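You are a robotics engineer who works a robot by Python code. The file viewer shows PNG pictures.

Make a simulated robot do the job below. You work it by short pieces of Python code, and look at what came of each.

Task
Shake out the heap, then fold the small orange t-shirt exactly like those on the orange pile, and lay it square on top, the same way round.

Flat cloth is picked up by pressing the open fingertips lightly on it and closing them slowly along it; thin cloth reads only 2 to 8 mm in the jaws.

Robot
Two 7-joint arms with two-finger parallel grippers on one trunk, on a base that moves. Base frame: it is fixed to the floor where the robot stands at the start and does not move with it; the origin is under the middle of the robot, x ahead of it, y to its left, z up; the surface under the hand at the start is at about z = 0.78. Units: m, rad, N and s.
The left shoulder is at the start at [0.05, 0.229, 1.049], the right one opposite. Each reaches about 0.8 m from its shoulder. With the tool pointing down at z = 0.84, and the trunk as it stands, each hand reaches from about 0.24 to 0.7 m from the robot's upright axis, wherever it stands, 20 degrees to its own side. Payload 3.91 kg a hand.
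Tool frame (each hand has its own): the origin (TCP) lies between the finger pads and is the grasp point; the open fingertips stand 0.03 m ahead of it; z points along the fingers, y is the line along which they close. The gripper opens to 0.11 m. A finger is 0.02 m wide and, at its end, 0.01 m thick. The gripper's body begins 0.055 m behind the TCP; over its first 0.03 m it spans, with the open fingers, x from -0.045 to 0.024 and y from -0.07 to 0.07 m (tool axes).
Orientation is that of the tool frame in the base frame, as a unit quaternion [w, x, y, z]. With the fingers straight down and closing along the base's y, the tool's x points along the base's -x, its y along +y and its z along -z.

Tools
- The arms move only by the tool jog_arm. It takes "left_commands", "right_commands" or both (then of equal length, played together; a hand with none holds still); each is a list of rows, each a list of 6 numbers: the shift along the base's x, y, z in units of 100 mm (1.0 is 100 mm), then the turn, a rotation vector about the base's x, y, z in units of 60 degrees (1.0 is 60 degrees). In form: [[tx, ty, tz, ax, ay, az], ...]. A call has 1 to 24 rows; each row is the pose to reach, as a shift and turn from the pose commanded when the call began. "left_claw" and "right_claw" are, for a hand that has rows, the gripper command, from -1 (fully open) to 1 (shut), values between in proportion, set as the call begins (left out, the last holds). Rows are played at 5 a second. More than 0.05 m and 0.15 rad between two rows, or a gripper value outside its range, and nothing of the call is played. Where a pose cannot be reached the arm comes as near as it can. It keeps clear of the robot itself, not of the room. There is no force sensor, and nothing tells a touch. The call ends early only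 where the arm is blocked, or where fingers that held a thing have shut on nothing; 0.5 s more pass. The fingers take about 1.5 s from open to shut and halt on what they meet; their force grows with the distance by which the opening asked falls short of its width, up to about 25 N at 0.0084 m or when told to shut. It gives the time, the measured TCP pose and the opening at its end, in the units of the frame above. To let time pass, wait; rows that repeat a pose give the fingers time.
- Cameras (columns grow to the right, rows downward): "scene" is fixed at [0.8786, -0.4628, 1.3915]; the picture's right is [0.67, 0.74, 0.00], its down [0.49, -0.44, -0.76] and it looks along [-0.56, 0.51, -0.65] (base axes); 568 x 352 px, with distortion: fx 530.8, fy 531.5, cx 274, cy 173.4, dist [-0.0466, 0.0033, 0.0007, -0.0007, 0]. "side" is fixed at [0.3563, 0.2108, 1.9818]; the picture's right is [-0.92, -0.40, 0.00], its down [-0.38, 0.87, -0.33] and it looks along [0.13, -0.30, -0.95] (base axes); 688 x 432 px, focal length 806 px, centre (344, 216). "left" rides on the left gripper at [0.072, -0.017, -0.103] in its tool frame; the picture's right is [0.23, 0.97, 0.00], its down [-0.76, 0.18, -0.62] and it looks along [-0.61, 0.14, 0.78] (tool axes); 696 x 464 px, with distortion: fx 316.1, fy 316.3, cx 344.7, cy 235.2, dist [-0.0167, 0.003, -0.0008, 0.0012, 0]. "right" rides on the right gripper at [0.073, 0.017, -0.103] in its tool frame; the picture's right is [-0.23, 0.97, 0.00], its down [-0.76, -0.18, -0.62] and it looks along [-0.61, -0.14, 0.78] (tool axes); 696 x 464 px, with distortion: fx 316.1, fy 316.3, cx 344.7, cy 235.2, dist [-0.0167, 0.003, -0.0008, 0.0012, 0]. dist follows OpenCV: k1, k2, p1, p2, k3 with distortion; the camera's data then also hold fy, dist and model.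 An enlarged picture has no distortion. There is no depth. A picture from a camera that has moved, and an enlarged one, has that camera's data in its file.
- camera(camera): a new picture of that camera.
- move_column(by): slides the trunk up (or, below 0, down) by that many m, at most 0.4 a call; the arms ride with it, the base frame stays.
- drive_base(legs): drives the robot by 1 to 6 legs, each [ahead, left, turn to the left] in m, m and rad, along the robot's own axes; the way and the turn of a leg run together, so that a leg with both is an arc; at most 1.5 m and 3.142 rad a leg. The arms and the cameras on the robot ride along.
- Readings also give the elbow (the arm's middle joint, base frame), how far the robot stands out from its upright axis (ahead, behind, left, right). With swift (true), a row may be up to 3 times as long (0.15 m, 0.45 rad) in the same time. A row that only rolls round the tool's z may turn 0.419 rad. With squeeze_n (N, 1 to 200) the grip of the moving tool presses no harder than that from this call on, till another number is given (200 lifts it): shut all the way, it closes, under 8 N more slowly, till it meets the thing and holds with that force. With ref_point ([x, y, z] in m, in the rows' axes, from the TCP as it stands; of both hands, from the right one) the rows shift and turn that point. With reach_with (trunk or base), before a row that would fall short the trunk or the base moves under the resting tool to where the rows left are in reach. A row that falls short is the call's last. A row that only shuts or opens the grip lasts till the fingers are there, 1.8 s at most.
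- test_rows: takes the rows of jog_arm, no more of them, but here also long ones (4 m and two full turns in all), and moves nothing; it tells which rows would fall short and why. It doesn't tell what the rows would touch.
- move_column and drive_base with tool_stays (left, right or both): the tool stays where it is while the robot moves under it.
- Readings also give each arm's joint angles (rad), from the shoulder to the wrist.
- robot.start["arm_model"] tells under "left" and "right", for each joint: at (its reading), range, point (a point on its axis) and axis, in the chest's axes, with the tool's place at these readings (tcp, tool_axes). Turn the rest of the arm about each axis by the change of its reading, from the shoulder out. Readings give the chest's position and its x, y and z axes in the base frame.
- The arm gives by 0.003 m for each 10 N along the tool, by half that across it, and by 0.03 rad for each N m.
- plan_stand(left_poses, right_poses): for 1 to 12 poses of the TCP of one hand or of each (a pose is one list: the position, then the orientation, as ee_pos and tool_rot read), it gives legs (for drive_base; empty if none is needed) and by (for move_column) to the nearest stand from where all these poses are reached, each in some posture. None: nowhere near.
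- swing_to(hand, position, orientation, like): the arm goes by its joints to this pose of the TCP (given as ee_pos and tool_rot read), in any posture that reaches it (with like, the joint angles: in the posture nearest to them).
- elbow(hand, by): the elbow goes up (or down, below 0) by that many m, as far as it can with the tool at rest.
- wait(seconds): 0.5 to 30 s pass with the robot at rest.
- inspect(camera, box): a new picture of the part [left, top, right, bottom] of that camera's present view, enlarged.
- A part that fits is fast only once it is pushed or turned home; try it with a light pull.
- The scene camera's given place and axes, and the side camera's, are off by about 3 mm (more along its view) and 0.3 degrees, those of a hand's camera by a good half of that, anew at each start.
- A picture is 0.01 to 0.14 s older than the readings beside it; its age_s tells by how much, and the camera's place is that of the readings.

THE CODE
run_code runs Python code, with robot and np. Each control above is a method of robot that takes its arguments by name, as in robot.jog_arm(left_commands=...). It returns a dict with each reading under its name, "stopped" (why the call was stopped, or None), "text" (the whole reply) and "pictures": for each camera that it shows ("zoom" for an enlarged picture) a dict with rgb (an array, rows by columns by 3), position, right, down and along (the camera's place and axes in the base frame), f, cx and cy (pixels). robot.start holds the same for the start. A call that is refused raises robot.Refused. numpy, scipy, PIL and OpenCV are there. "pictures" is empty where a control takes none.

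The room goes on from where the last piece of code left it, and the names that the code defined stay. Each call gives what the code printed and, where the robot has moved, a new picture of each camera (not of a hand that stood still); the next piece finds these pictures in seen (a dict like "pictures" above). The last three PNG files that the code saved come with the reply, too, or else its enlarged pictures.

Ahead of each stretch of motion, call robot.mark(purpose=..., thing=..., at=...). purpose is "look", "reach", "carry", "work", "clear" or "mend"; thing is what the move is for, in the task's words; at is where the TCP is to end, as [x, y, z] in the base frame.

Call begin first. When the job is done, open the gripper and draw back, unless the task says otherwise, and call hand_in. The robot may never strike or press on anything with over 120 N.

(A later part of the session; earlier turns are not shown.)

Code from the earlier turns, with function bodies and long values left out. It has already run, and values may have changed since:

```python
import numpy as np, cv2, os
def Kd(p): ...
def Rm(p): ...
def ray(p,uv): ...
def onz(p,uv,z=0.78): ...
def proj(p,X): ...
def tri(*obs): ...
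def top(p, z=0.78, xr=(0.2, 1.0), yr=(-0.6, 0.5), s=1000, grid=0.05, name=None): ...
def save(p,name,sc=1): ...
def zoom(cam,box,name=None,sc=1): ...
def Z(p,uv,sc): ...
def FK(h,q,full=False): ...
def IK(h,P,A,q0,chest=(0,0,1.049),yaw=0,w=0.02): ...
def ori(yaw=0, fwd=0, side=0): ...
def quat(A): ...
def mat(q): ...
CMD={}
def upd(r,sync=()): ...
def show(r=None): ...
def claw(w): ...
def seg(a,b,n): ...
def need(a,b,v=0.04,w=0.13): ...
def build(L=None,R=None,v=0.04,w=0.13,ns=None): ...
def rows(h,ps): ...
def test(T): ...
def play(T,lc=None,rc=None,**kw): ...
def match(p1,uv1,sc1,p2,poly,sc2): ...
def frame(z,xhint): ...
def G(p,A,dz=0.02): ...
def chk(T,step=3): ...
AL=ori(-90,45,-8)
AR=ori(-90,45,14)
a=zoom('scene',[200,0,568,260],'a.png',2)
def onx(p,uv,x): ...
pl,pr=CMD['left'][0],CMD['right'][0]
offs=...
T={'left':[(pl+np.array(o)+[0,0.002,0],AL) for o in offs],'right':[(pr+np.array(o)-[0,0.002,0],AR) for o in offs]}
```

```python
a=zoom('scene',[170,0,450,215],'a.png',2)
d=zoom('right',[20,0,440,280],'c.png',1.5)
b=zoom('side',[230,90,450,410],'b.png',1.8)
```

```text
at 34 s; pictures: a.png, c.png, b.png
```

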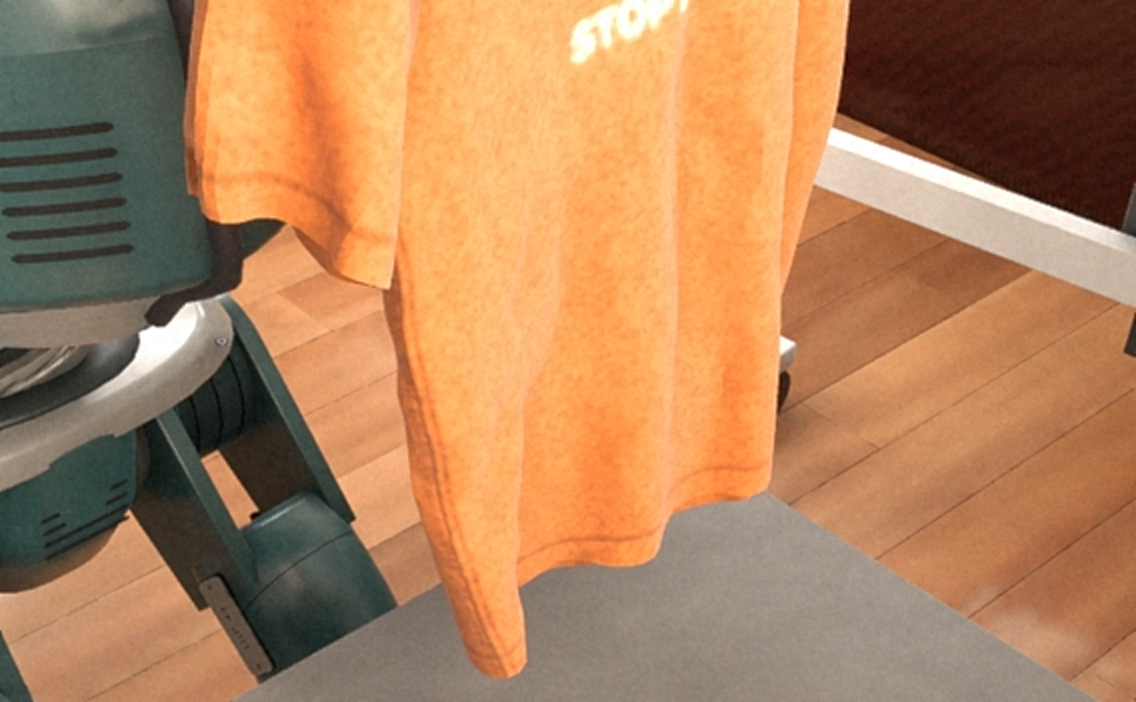

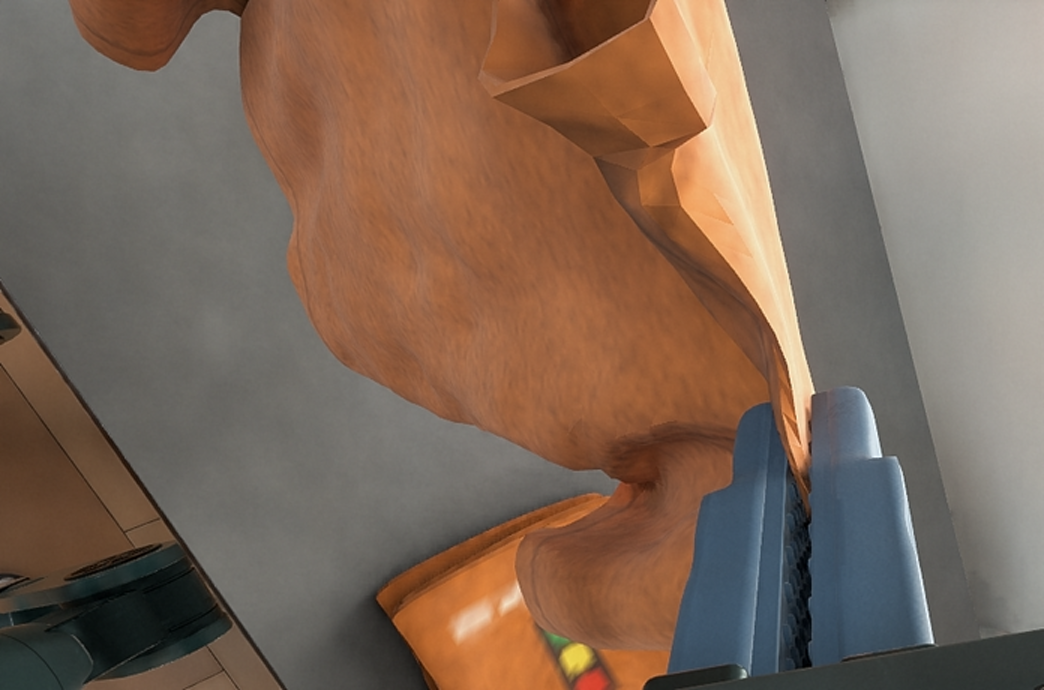

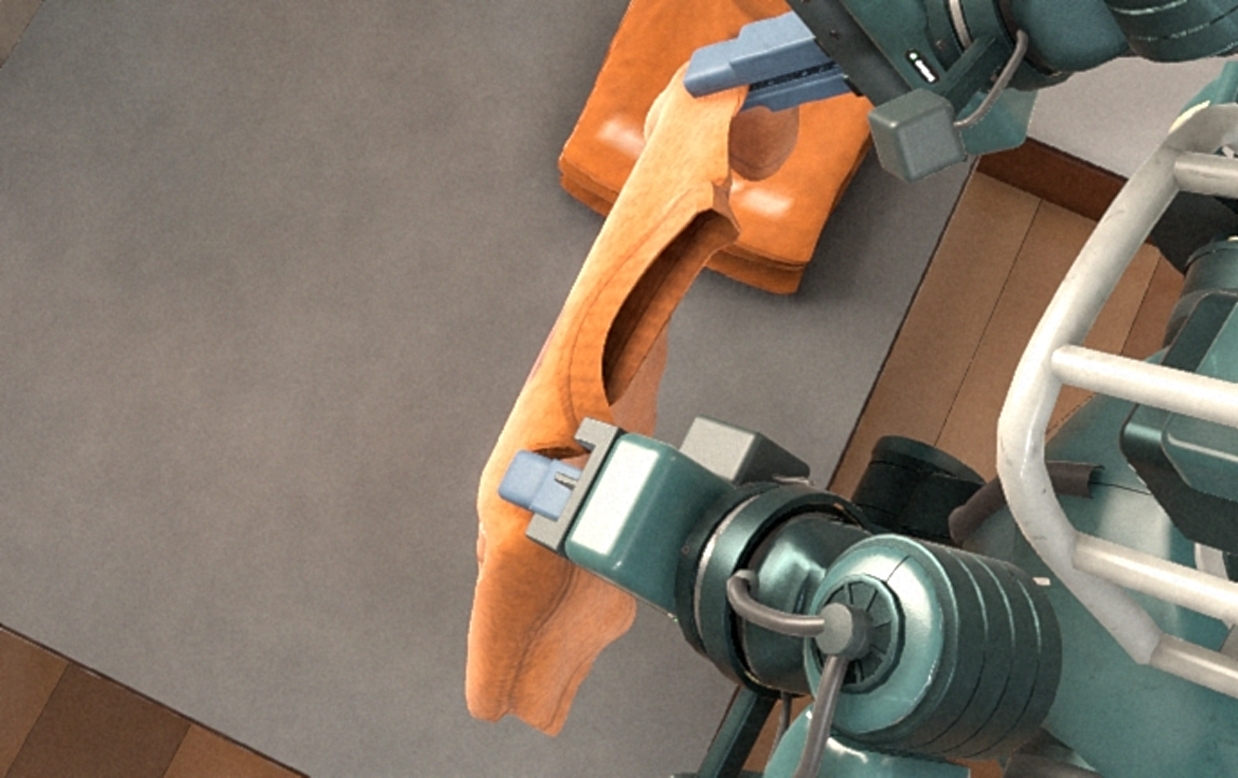

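```python
print(match(a,(495,675),2,d,[(300,295),(335,358),(400,390),(440,420),(470,425),(560,465)],1.5))
for uv in[(520,585),(640,565),(675,515),(765,495)]:
    print(uv,match(a,uv,2,d,[(240,0),(245,120),(290,220),(290,270),(335,358),(400,390),(440,420)],1.5))
```

```text
(array([ 0.469, -0.066,  0.831]), 0.00010944688360329876)
(520, 585) (array([ 0.463, -0.046,  0.872]), 1.6687224659553877e-05)
(640, 565) (array([0.481, 0.016, 0.859]), 0.00012427518668353487)
(675, 515) (array([0.482, 0.037, 0.879]), 9.65797513806867e-05)
(765, 495) (array([0.503, 0.077, 0.882]), 0.0006943497586404991)
at 34 s; pictures: none, as the robot has not moved
```

```python
robot.mark(purpose='work',thing='spread the small orange t-shirt face down',at=[0.30,-0.135,1.09])
r=robot.drive_base(legs=[[-0.155,0,0]]); upd(r,('left','right')); show()
T=build(L=[G((0.31,0.058,1.07),AL)],R=[G((0.31,-0.136,1.085),AR)],v=0.03); chk(T,20)
r=play(T)
a=zoom('scene',[100,0,400,225],'a.png',2)
```

```text
t 35.3 stopped None base [-0.0279, -0.0677, -0.001] chest [-0.03, -0.071, 1.0484] out [0.36, 0.3, 0.49, 0.45]
  left [0.292 0.061 1.259] z [ 0.706 -0.131 -0.696] y [0.706 0.052 0.706] open 0.0041 q [ 2.491  0.726 -1.246  1.948  1.861 -1.784 -0.229] elb [0.163 0.35  1.247]
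  right [ 0.291 -0.136  1.254] z [ 0.701  0.213 -0.681] y [ 0.708 -0.089  0.701] open 0.0026 q [ 2.676  0.609 -1.482  1.92  -1.196  1.52  -0.127] elb [ 0.139 -0.461  1.287]
l 0 [0.293 0.061 1.229] [ 2.457  0.765 -1.257  2.054  1.846 -1.744 -0.175] 0.0 0.0 elb [0.165 0.359 1.236]
l 5 [0.296 0.061 1.084] [ 2.26   0.869 -1.387  2.483  1.618 -1.565  0.093] 0.0017 0.008 elb [0.184 0.382 1.188]
r 0 [ 0.292 -0.137  1.228] [ 2.653  0.633 -1.496  2.01  -1.224  1.476 -0.075] 0.0 0.0 elb [ 0.142 -0.467  1.28 ]
r 5 [ 0.296 -0.14   1.099] [ 2.525  0.687 -1.626  2.4   -1.488  1.294  0.234] 0.0 0.0 elb [ 0.167 -0.481  1.254]
!! time: 36.6
left_ee_pos: [0.2928, 0.0597, 1.1713]
left_tool_rot: [0.324, 0.653, 0.648, 0.218]
left_opening: 0.0041
left_joint angles: [2.379, 0.827, -1.286, 2.251, 1.785, -1.653, -0.07]
left_elbow: [0.1699, 0.3741, 1.2149]
right_ee_pos: [0.2934, -0.1375, 1.1807]
right_tool_rot: [0.189, 0.649, 0.647, 0.352]
right_opening: 0.0026
right_joint angles: [2.601, 0.665, -1.52, 2.169, -1.304, 1.417, 0.04]
right_elbow: [0.151, -0.4749, 1.2689]
right hand out of reach, approached as far as the arm can: row 3 (row 3: the arm would meet the robot's body; short by 0.003 m and 0.0 rad)
left joints allow a turn about the tool's z of: [2.967, -3.142]
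right joints allow a turn about the tool's z of: [2.967, 0.
t 36.6 stopped None base [-0.0296, -0.0715, 0.003] chest [-0.0304, -0.0708, 1.049] out [0.36, 0.3, 0.51, 0.46]
  left [0.293 0.06  1.171] z [ 0.705 -0.141 -0.695] y [0.706 0.051 0.707] open 0.0041 q [ 2.379  0.827 -1.286  2.251  1.785 -1.653 -0.07 ] elb [0.17  0.374 1.215]
  right [ 0.293 -0.138  1.181] z [ 0.702  0.21  -0.681] y [ 0.707 -0.091  0.701] open 0.0026 q [ 2.601  0.665 -1.52   2.169 -1.304  1.417  0.04 ] elb [ 0.151 -0.475  1.269]
at 37 s; pictures: scene, right, left, side, a.png
```

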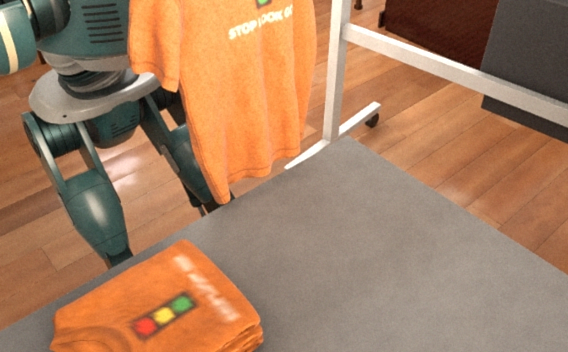

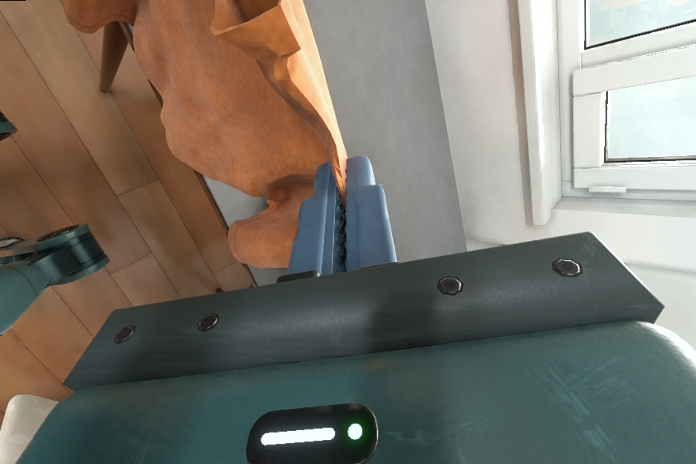

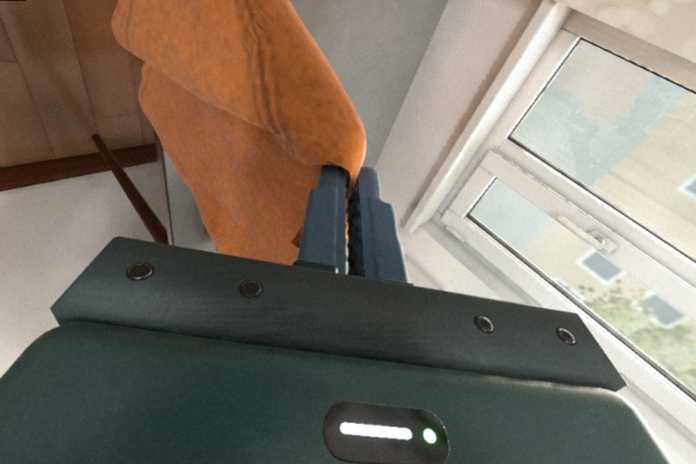

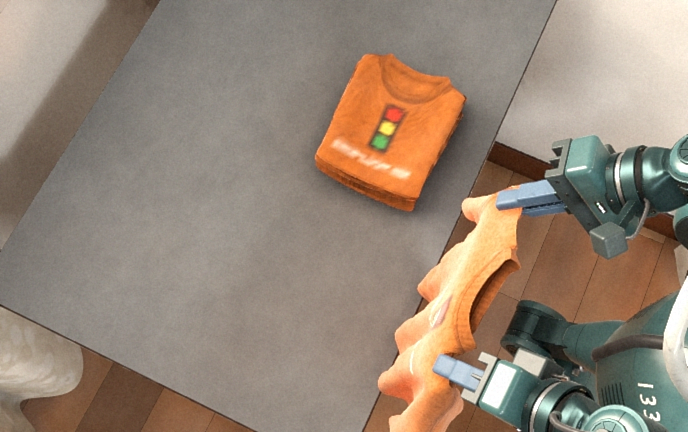

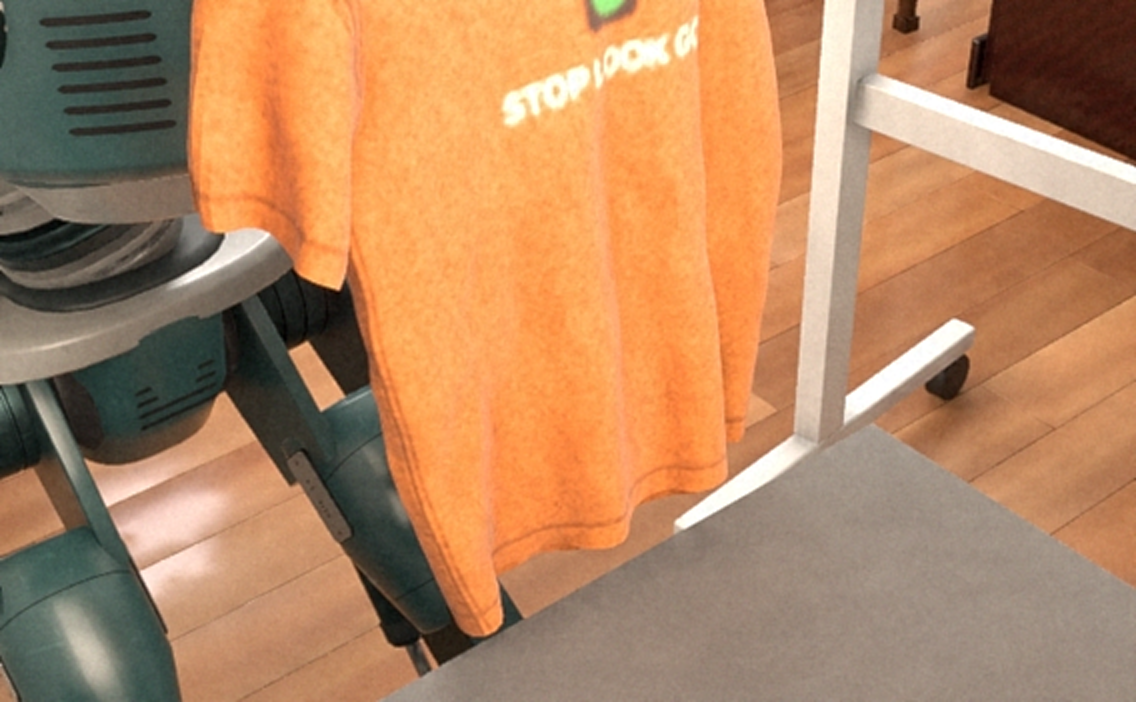

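```python
pile_s=zoom('side',[295,35,485,225])
empty=robot.camera(camera='side')['pictures']['side']
for tl in (25,15):
    T=build(L=[G((0.308,0.058,1.075),ori(-90,tl,-8))],R=[G((0.308,-0.136,1.09),ori(-90,tl,14))],v=0.025); test(T); chk(T,20)
```

```text
4 rows: every row is in reach
l 0 [0.294 0.06  1.152] [ 2.34   0.829 -1.304  2.251  1.823 -1.644 -0.072] 0.0 0.0 elb [0.177 0.374 1.208]
l 3 [0.3   0.061 1.093] [ 2.211  0.835 -1.375  2.238  1.912 -1.617 -0.095] 0.0 0.0 elb [0.196 0.375 1.185]
r 0 [ 0.295 -0.138  1.162] [ 2.558  0.674 -1.53   2.171 -1.26   1.406  0.024] 0.0 0.0 elb [ 0.159 -0.478  1.262]
r 3 [ 0.3   -0.141  1.108] [ 2.418  0.693 -1.574  2.163 -1.15   1.373 -0.04 ] 0.0 0.0 elb [ 0.186 -0.482  1.237]
5 rows: every row is in reach
l 0 [0.295 0.06  1.156] [ 2.342  0.824 -1.301  2.227  1.842 -1.653 -0.086] 0.0 0.0 elb [0.177 0.373 1.209]
l 4 [0.303 0.061 1.094] [ 2.175  0.804 -1.384  2.116  2.033 -1.668 -0.164] 0.0 0.0 elb [0.206 0.368 1.182]
r 0 [ 0.295 -0.138  1.166] [ 2.556  0.671 -1.525  2.147 -1.239  1.417  0.005] 0.0 0.0 elb [ 0.16  -0.477  1.262]
r 4 [ 0.303 -0.141  1.109] [ 2.36   0.672 -1.567  2.044 -1.015  1.435 -0.136] 0.0 0.0 elb [ 0.199 -0.477  1.23 ]
at 39 s; pictures: scene, side, 075_zoom.png
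```

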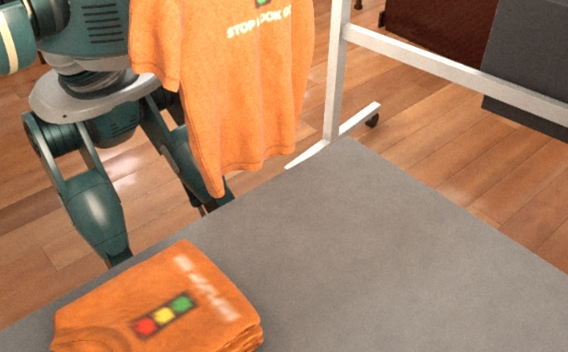

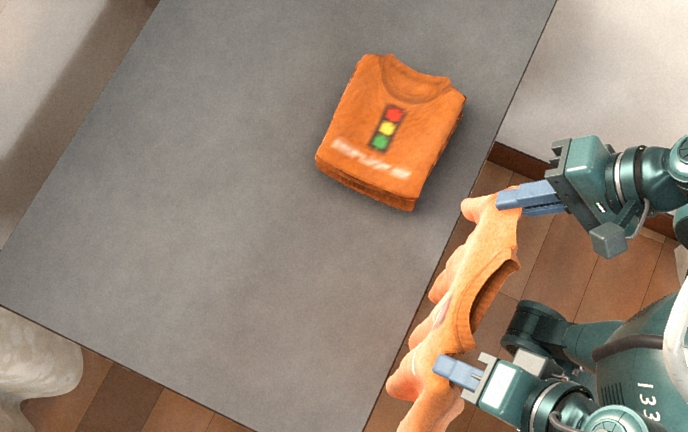

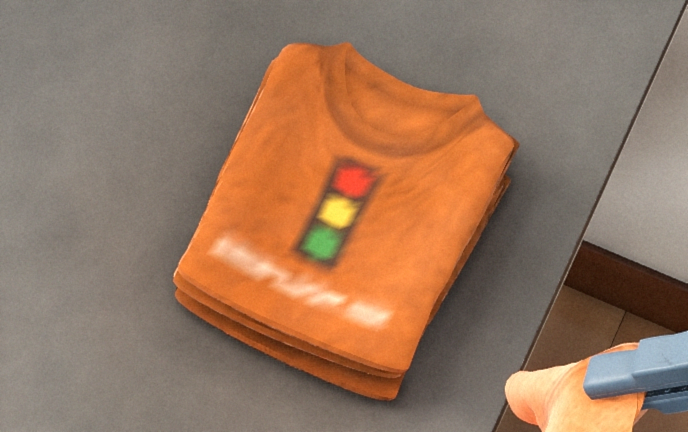

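```python
T=build(L=[G((0.308,0.058,1.06),ori(-90,22,-8))],R=[G((0.308,-0.136,1.075),ori(-90,22,14))],v=0.03)
r=play(T)
if not r['stopped'] and abs(r['right_ee_pos'][2]-1.093)<0.01:
    r=robot.drive_base(legs=[[0.155,0,0]]); upd(r,('left','right')); show()
a=zoom('scene',[160,0,480,260],'a.png',2)
```

```text
t 40.4 stopped None base [-0.0296, -0.0715, 0.003] chest [-0.0305, -0.0711, 1.0482] out [0.37, 0.3, 0.51, 0.47]
  left [0.301 0.061 1.078] z [ 0.377 -0.133 -0.917] y [0.926 0.026 0.377] open 0.0041 q [ 2.183  0.84  -1.396  2.241  1.922 -1.609 -0.099] elb [0.198 0.376 1.179]
  right [ 0.3   -0.14   1.093] z [ 0.37   0.245 -0.896] y [ 0.928 -0.043  0.371] open 0.0026 q [ 2.384  0.698 -1.588  2.168 -1.14   1.353 -0.052] elb [ 0.193 -0.483  1.23 ]
t 42.1 stopped None base [0.126, -0.071, -0.002] chest [0.1222, -0.0709, 1.0481] out [0.37, 0.3, 0.51, 0.47]
  left [0.453 0.061 1.078] z [ 0.377 -0.133 -0.917] y [0.926 0.027 0.376] open 0.0041 q [ 2.183  0.84  -1.396  2.241  1.922 -1.607 -0.099] elb [0.351 0.376 1.179]
  right [ 0.454 -0.141  1.092] z [ 0.37   0.245 -0.896] y [ 0.928 -0.043  0.371] open 0.0026 q [ 2.381  0.7   -1.59   2.169 -1.14   1.351 -0.054] elb [ 0.345 -0.484  1.229]
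at 42 s; pictures: scene, right, left, side, a.png
```

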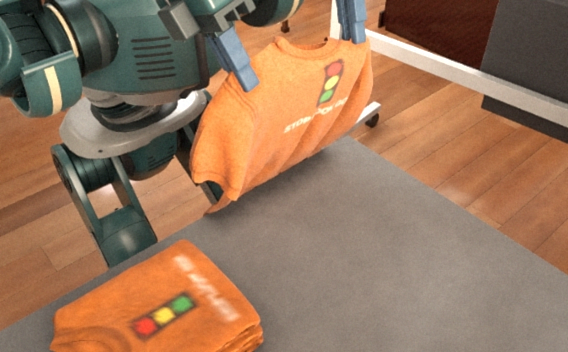

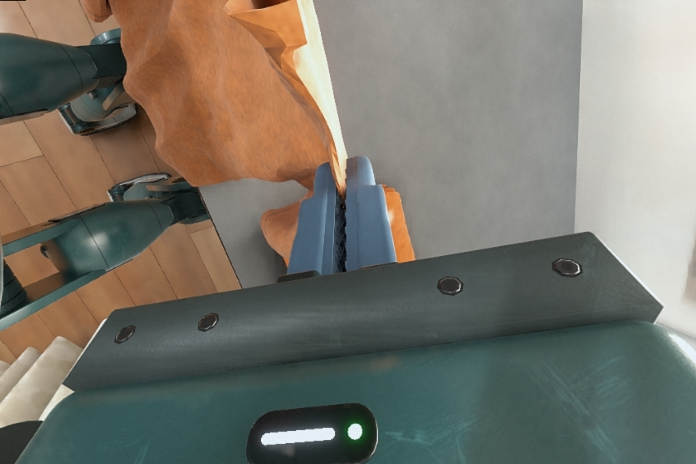

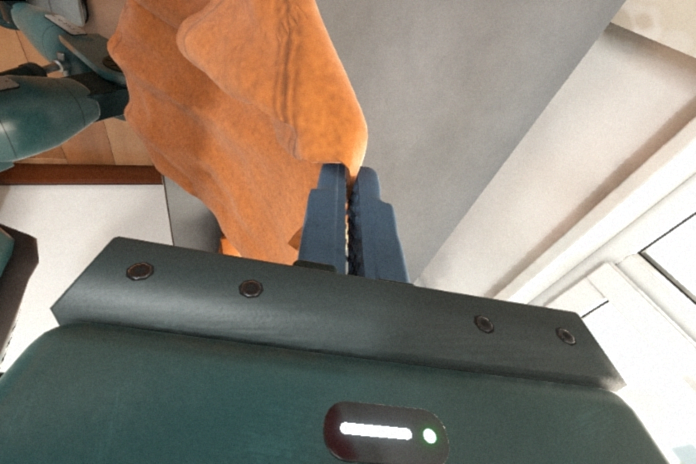

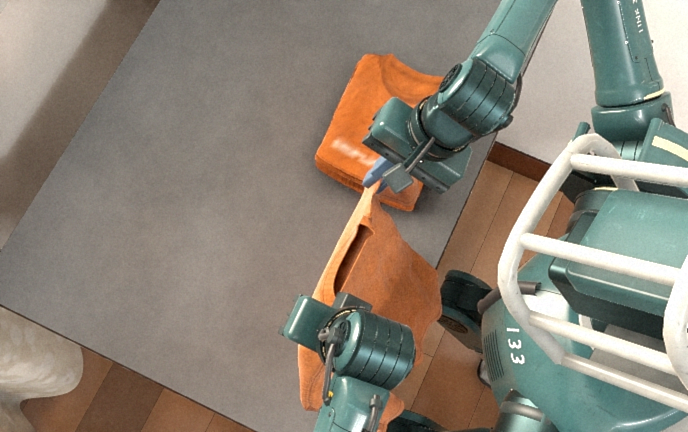

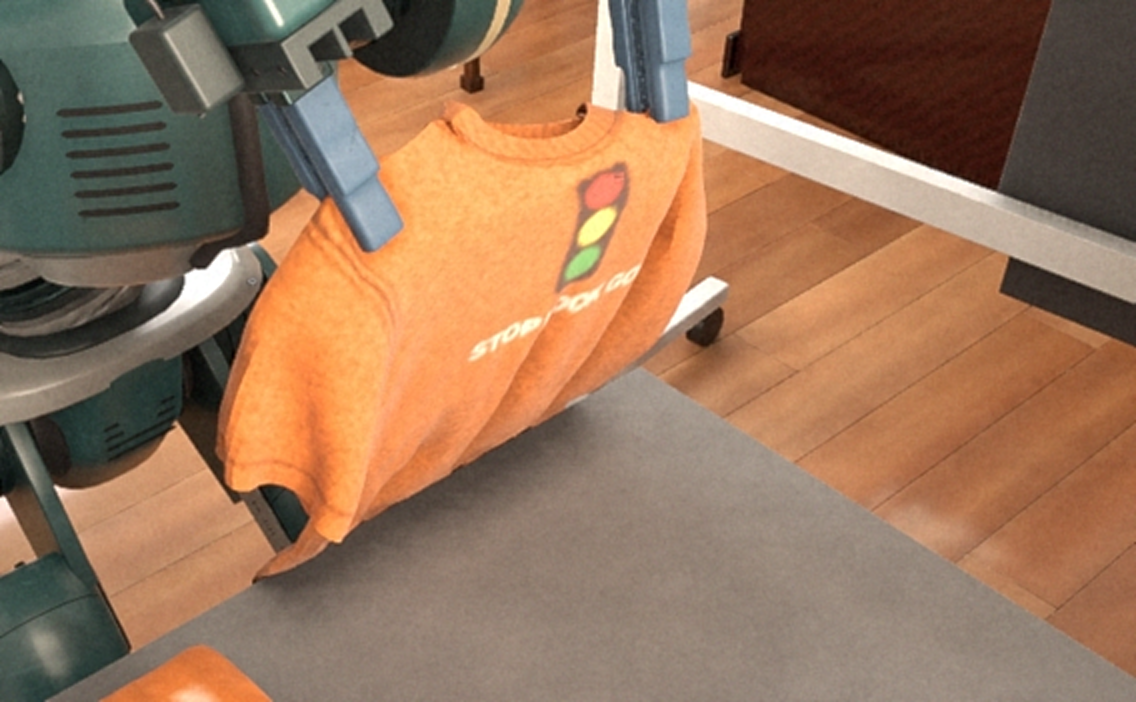

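```python
robot.mark(purpose='work',thing='spread the small orange t-shirt face down',at=[0.725,-0.135,0.875])
wp=[(0.56,1.025),(0.645,0.955),(0.70,0.885),(0.725,0.845)]
dl=[(0.004,0.013),(0.007,0.009),(0.008,0.004),(0.008,0.002)]
T=build(L=[G((x,0.061,z),ori(-90,17,-8)) for x,z in wp],R=[G((x+d_[0],-0.133,z+d_[1]),ori(-90,17,12)) for (x,z),d_ in zip(wp,dl)],v=0.024); test(T); chk(T,20)
r=play(T)
a=zoom('scene',[200,110,568,352],'a.png',2)
top(robot.camera(camera='side')['pictures']['side'],xr=(0.28,0.9),yr=(-0.35,0.25),s=1500,name='b.png');
```

```text
17 rows: every row is in reach
l 0 [0.473 0.062 1.071] [ 2.147  0.836 -1.425  2.195  1.883 -1.597 -0.149] 0.0 0.0 elb [0.357 0.375 1.172]
l 16 [0.719 0.064 0.864] [ 1.642  0.537 -1.697  1.381  1.513 -1.194 -0.702] 0.0 0.0 elb [0.448 0.3   1.065]
r 0 [ 0.474 -0.14   1.085] [ 2.341  0.677 -1.62   2.113 -1.168  1.346 -0.104] 0.0 0.0 elb [ 0.355 -0.479  1.224]
r 16 [ 0.727 -0.137  0.866] [ 1.746  0.349 -1.882  1.266 -1.438  1.035 -0.667] 0.0 0.0 elb [ 0.466 -0.388  1.094]
t 46.6 stopped None base [0.1226, -0.0725, 0.0] chest [0.1225, -0.0708, 1.0483] out [0.64, 0.3, 0.44, 0.39]
  left [0.719 0.062 0.865] z [ 0.291 -0.147 -0.945] y [0.956 0.018 0.292] open 0.0041 q [ 1.627  0.534 -1.674  1.379  1.504 -1.199 -0.709] elb [0.449 0.299 1.062]
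  right [ 0.727 -0.135  0.866] z [ 0.294  0.21  -0.933] y [ 0.955 -0.035  0.293] open 0.0026 q [ 1.747  0.356 -1.881  1.276 -1.443  1.03  -0.656] elb [ 0.467 -0.39   1.094]
at 47 s; pictures: scene, right, left, side, a.png, b.png
```

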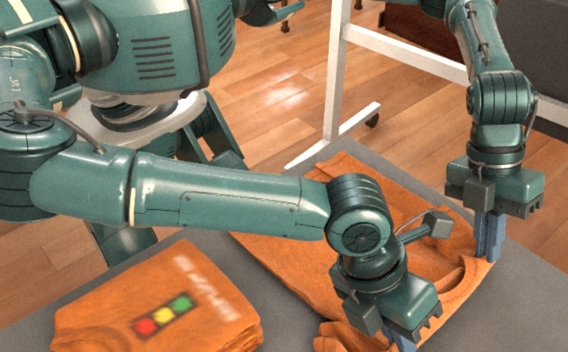

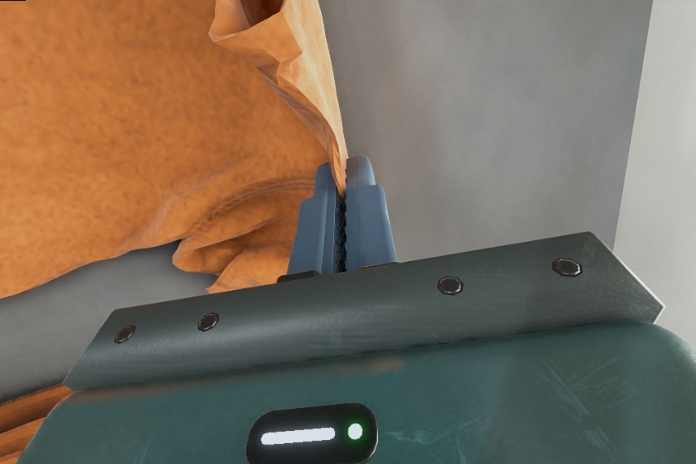

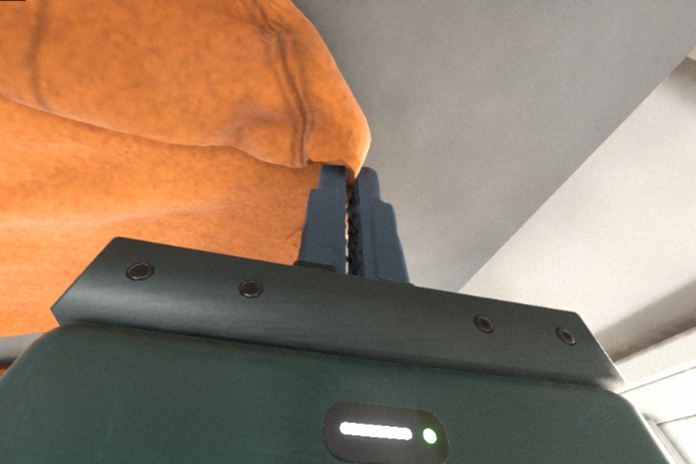

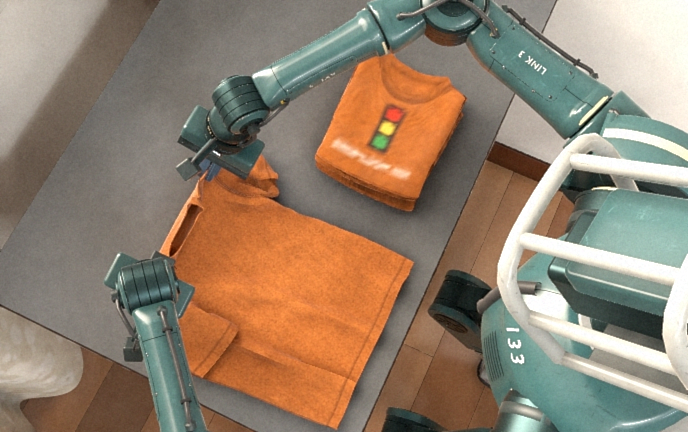

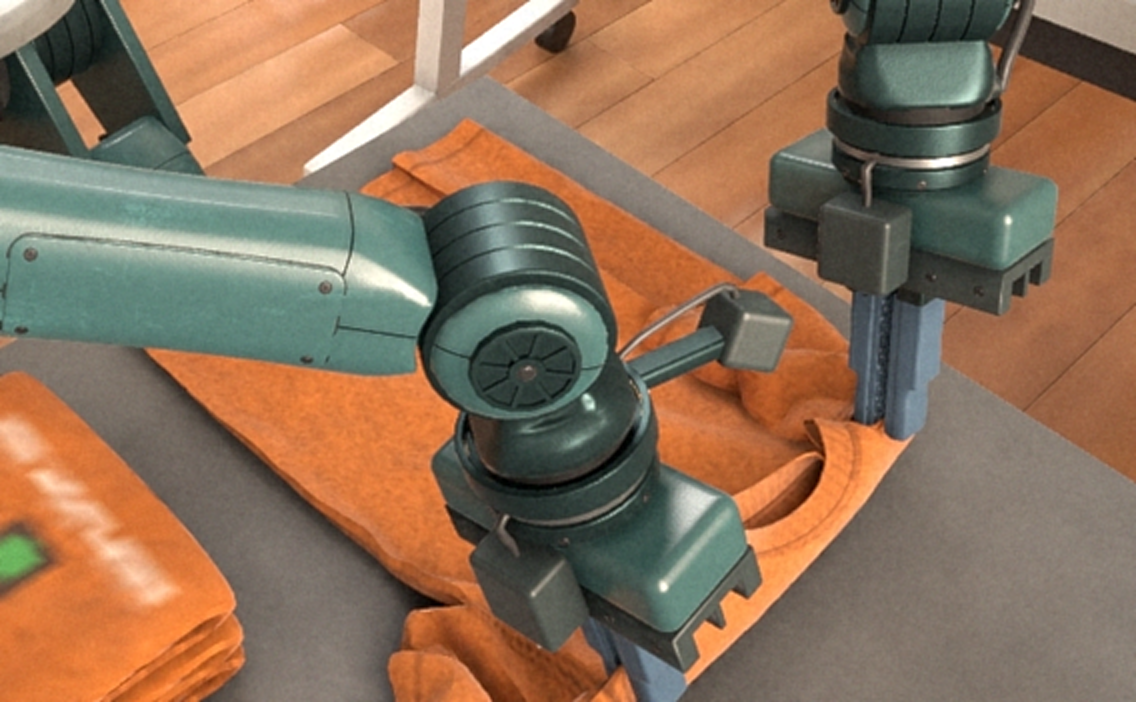

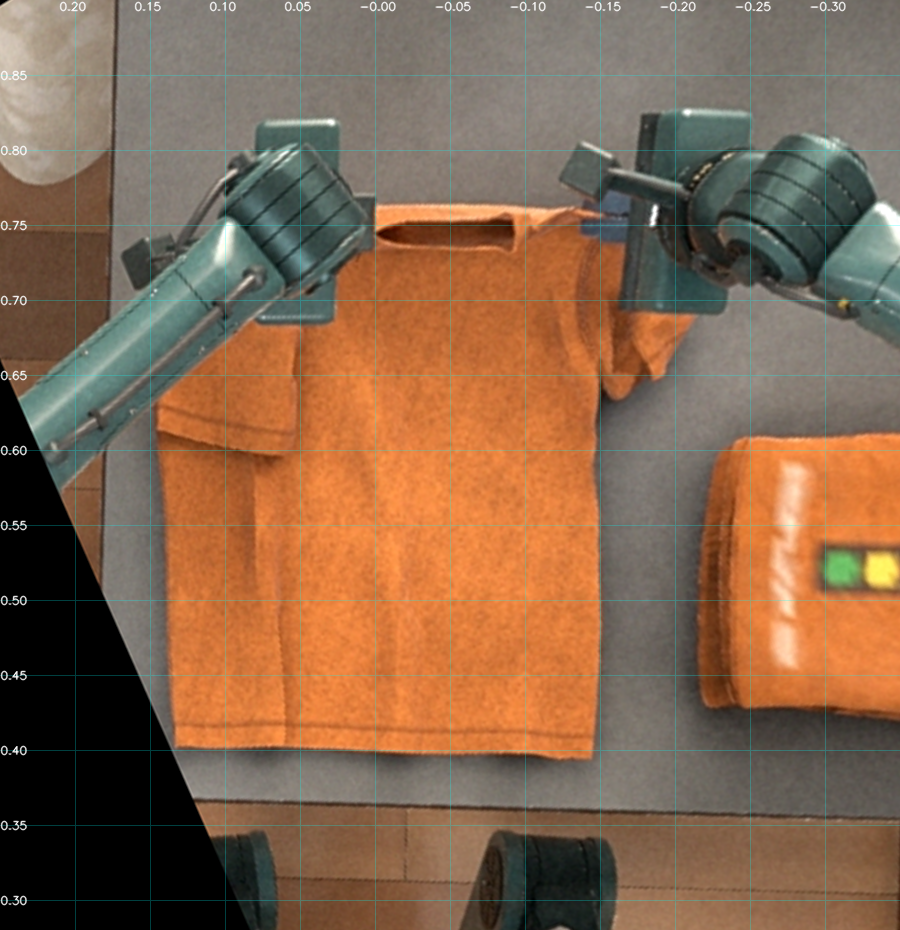

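```python
robot.mark(purpose='work',thing='spread the small orange t-shirt face down',at=[0.763,-0.137,0.824])
T=build(L=[G((0.748,0.062,0.822),ori(-90,14,-6)),G((0.763,0.062,0.804),ori(-90,12,-5))],R=[G((0.755,-0.134,0.822),ori(-90,14,8)),G((0.768,-0.134,0.804),ori(-90,12,6))],v=0.018); test(T)
r=play(T)
robot.mark(purpose='clear',thing='small orange t-shirt',at=[0.70,-0.27,0.95])
r=play(build(L=[CMD['left']],R=[CMD['right']]),lc=claw(0.035),rc=claw(0.035))
pl,pr=CMD['left'][0],CMD['right'][0]
T=build(L=[(pl+[0.012,0,0.03],None),(pl+[0.005,0.02,0.08],None),((0.70,0.19,0.96),ori(-90,5,0))],R=[(pr+[0.012,0,0.03],None),(pr+[0.005,-0.02,0.08],None),((0.70,-0.27,0.96),ori(-90,5,0))],v=[0.02,0.03,0.04]); test(T)
r=play(T)
sd=zoom('side',[90,100,450,432],'a.png',1.6)
top(sd,xr=(0.34,0.86),yr=(-0.32,0.24),s=1800,name='b.png');
```

```text
4 rows: every row is in reach
t 48.2 stopped None base [0.1226, -0.0725, 0.0] chest [0.1223, -0.0709, 1.0483] out [0.68, 0.3, 0.38, 0.33]
  left [0.758 0.061 0.825] z [ 0.208 -0.096 -0.973] y [0.978 0.004 0.208] open 0.0041 q [ 1.548  0.347 -1.67   1.009  1.555 -1.244 -0.908] elb [0.47  0.246 1.04 ]
  right [ 0.763 -0.134  0.825] z [ 0.206  0.109 -0.972] y [ 0.978 -0.007  0.207] open 0.0026 q [ 1.63   0.147 -1.881  0.86  -1.375  1.152 -0.88 ] elb [ 0.482 -0.326  1.06 ]
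t 49.4 stopped None base [0.1226, -0.0725, 0.0] chest [0.1226, -0.0709, 1.0483] out [0.69, 0.3, 0.38, 0.33]
  left [0.759 0.064 0.824] z [ 0.208 -0.087 -0.974] y [0.978 0.011 0.208] open 0.035 q [ 1.548  0.347 -1.674  1.002  1.552 -1.246 -0.904] elb [0.47  0.246 1.039]
  right [ 0.764 -0.137  0.824] z [ 0.207  0.108 -0.972] y [ 0.978 -0.016  0.206] open 0.0346 q [ 1.628  0.148 -1.883  0.853 -1.375  1.152 -0.876] elb [ 0.482 -0.326  1.06 ]
8 rows: every row is in reach
t 51.5 stopped None base [0.1226, -0.0725, 0.0] chest [0.1227, -0.0708, 1.0481] out [0.63, 0.3, 0.47, 0.44]
  left [0.7  0.19 0.96] z [ 0.09  -0.    -0.996] y [ 0.996 -0.001  0.09 ] open 0.035 q [ 1.813  0.663 -1.653  1.23   1.679 -1.621 -1.007] elb [0.422 0.334 1.108]
  right [ 0.701 -0.271  0.96 ] z [ 0.09   0.003 -0.996] y [0.996 0.001 0.09 ] open 0.0346 q [ 1.932  0.531 -1.864  1.234 -1.297  1.504 -0.911] elb [ 0.434 -0.44   1.141]
at 51 s; pictures: scene, right, left, side, a.png, b.png
```

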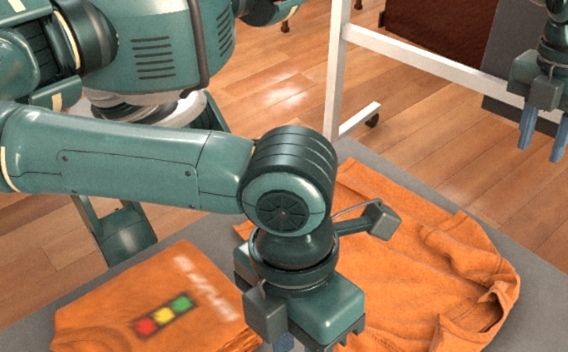

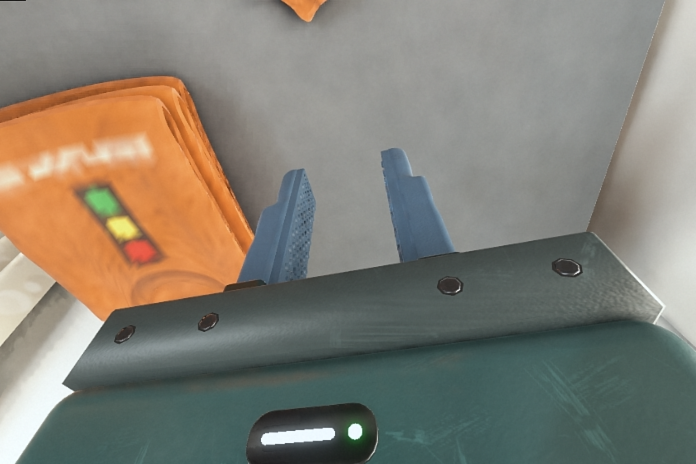

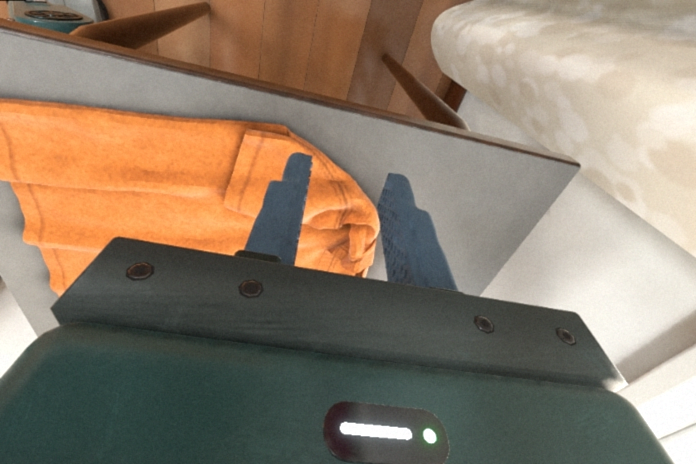

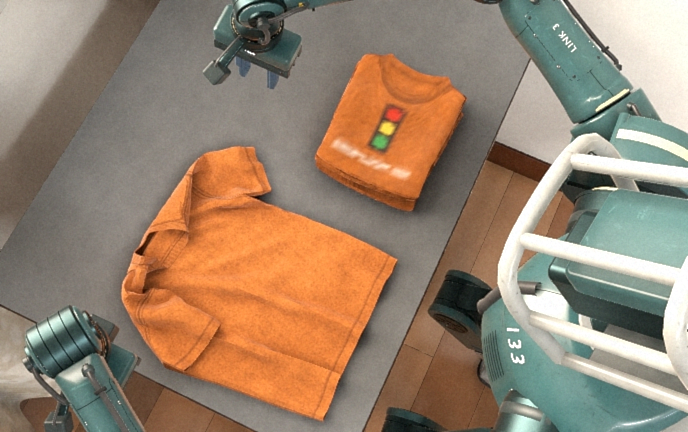

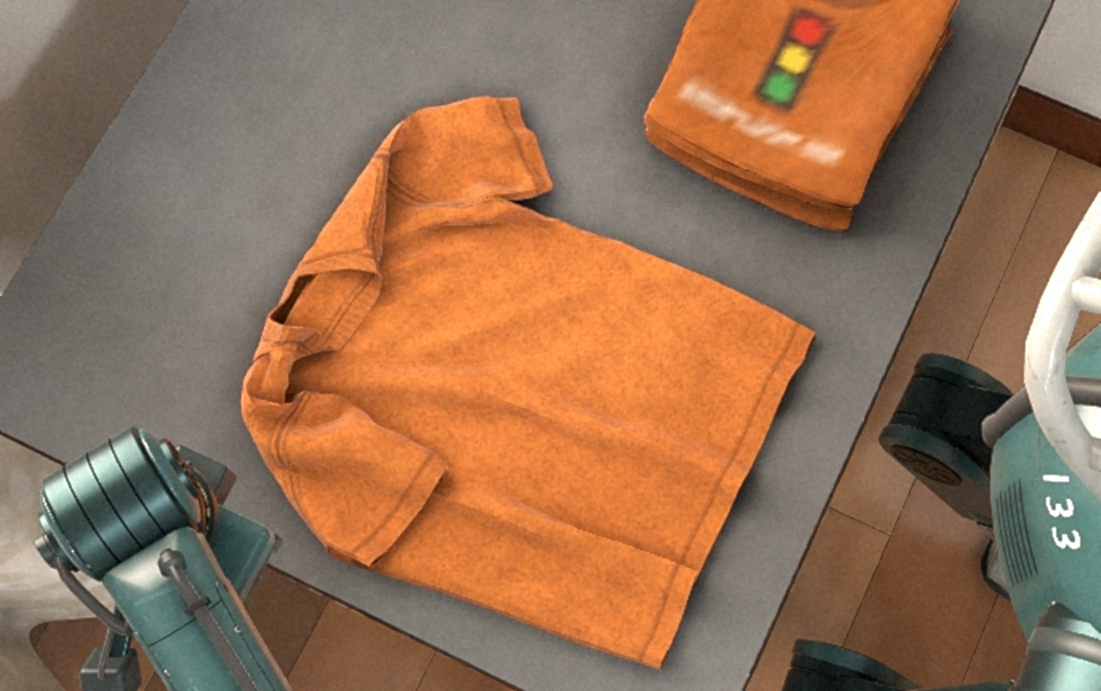

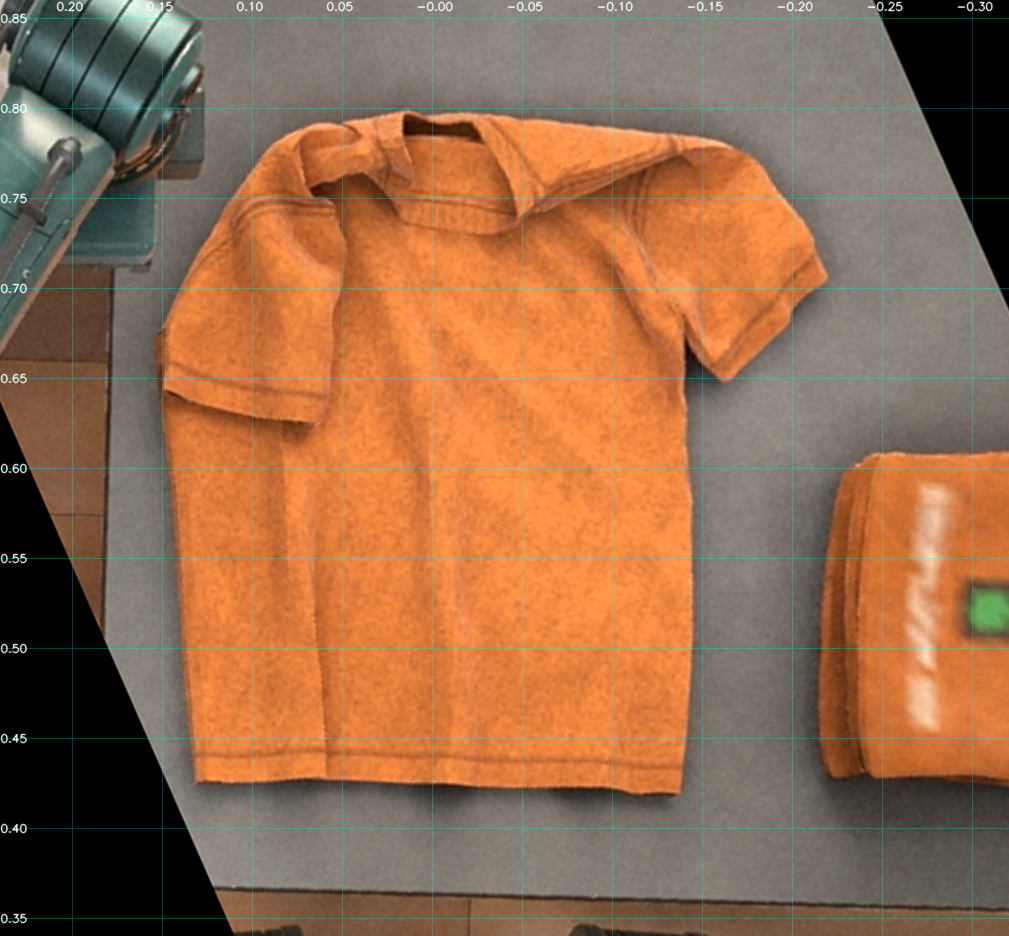

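```python
a=zoom('scene',[390,190,550,352],'a.png',2)
c=zoom('left',[200,100,420,290],'c.png',1.5)
b=zoom('side',[105,215,235,385],'b.png',1.8)
cl=zoom('left',[0,80,240,300])
```

```text
at 51 s; pictures: a.png, c.png, b.png
```

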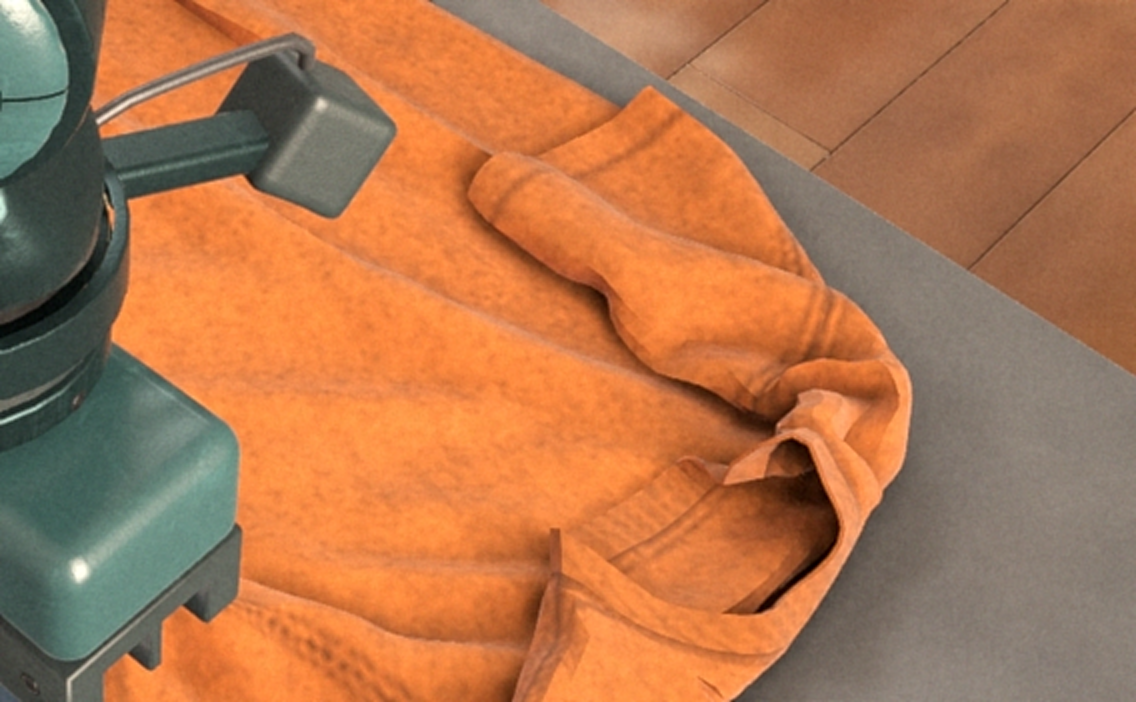

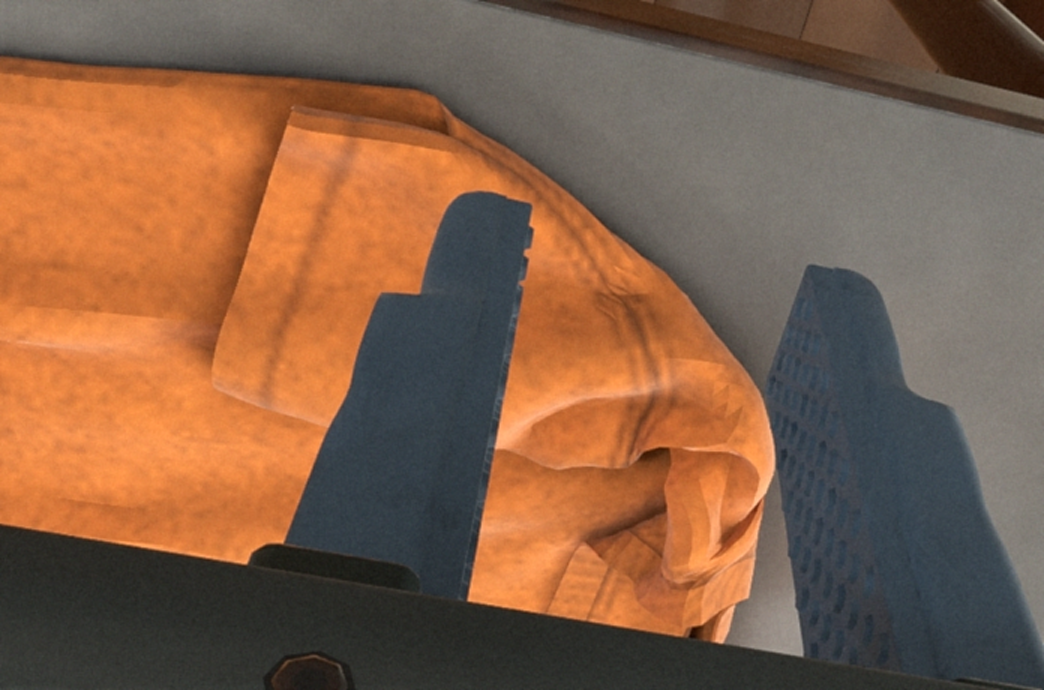

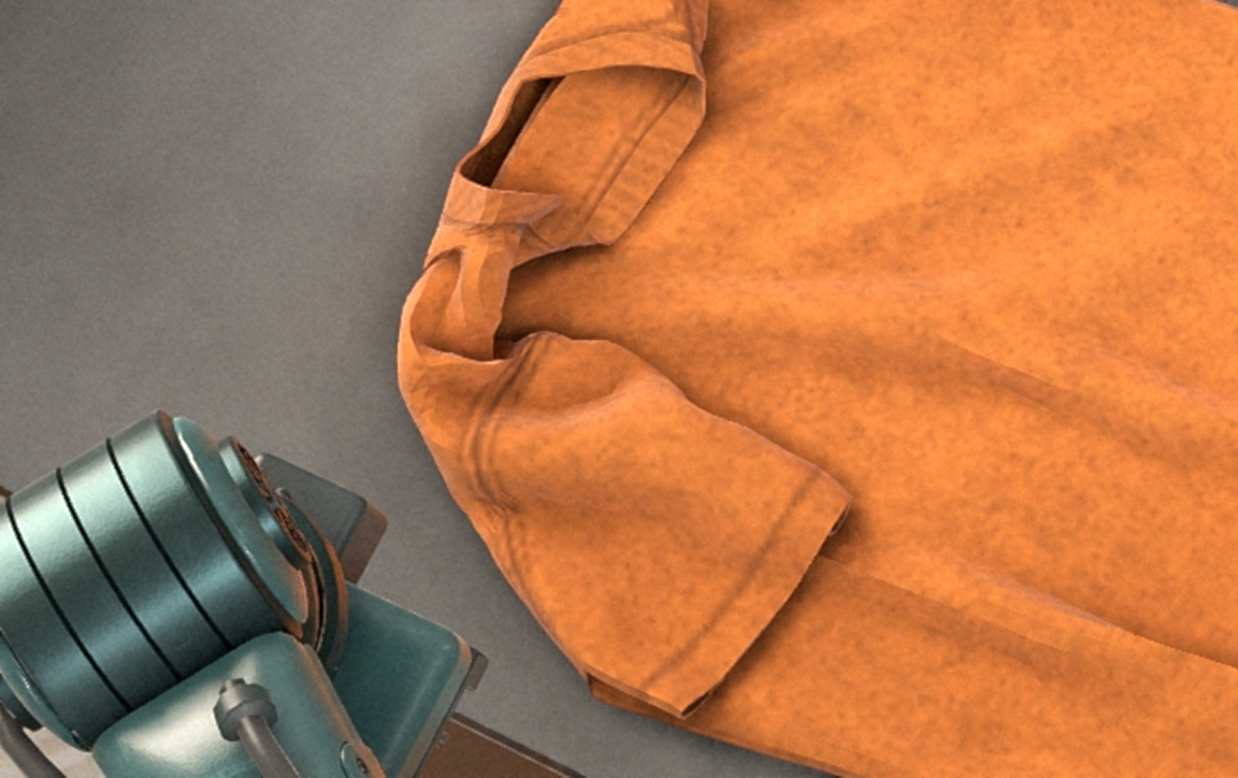

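```python
pts={'slv top corner':((470,192),(213,385),(850,497)),'slv under corner':((648,86),(293,108),(685,716)),'armhole top':((750,405),(628,467),(535,333)),
 'collar L tip':((727,480),None,(562,203)),'collar R tip':((556,530),None,(703,80)),'back collar kink':((685,460),(582,545),(610,243)),'armpit':(None,(432,92),(590,683))}
for k,(ua,uc,ub) in pts.items():
    obs=[Z(p,u_,s) for p,u_,s in((a,ua,2),(c,uc,1.5),(b,ub,1.8)) if u_]
    print(k,*tri(*obs))
save(cl,'a.png',1.5)
b2=zoom('side',[150,130,300,280],'b.png',1.8)
b3=zoom('side',[260,240,420,430],'c.png',1.8)
```

```text
slv top corner [0.62  0.066 0.794] [0.0008598327034145417, 0.0018871516283385339, 0.002183699403454297]
slv under corner [0.637 0.151 0.801] [0.0021084947199090424, 0.0030273819237326425, 0.002042136908195128]
armhole top [0.739 0.057 0.795] [0.0020855795848466166, 0.0010543400452840952, 0.0022214433389565478]
collar L tip [0.75  0.016 0.807] [8.898886597461992e-05, 8.898886597469757e-05]
collar R tip [ 0.726 -0.04   0.809] [2.810524545375689e-05, 2.8105245453777796e-05]
back collar kink [0.733 0.022 0.793] [0.00202928642641715, 0.0022134667485951783, 0.0023820306826664688]
armpit [0.672 0.153 0.782] [0.0032459517881731495, 0.003245951788173218]
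at 51 s; pictures: a.png, b.png, c.png
```

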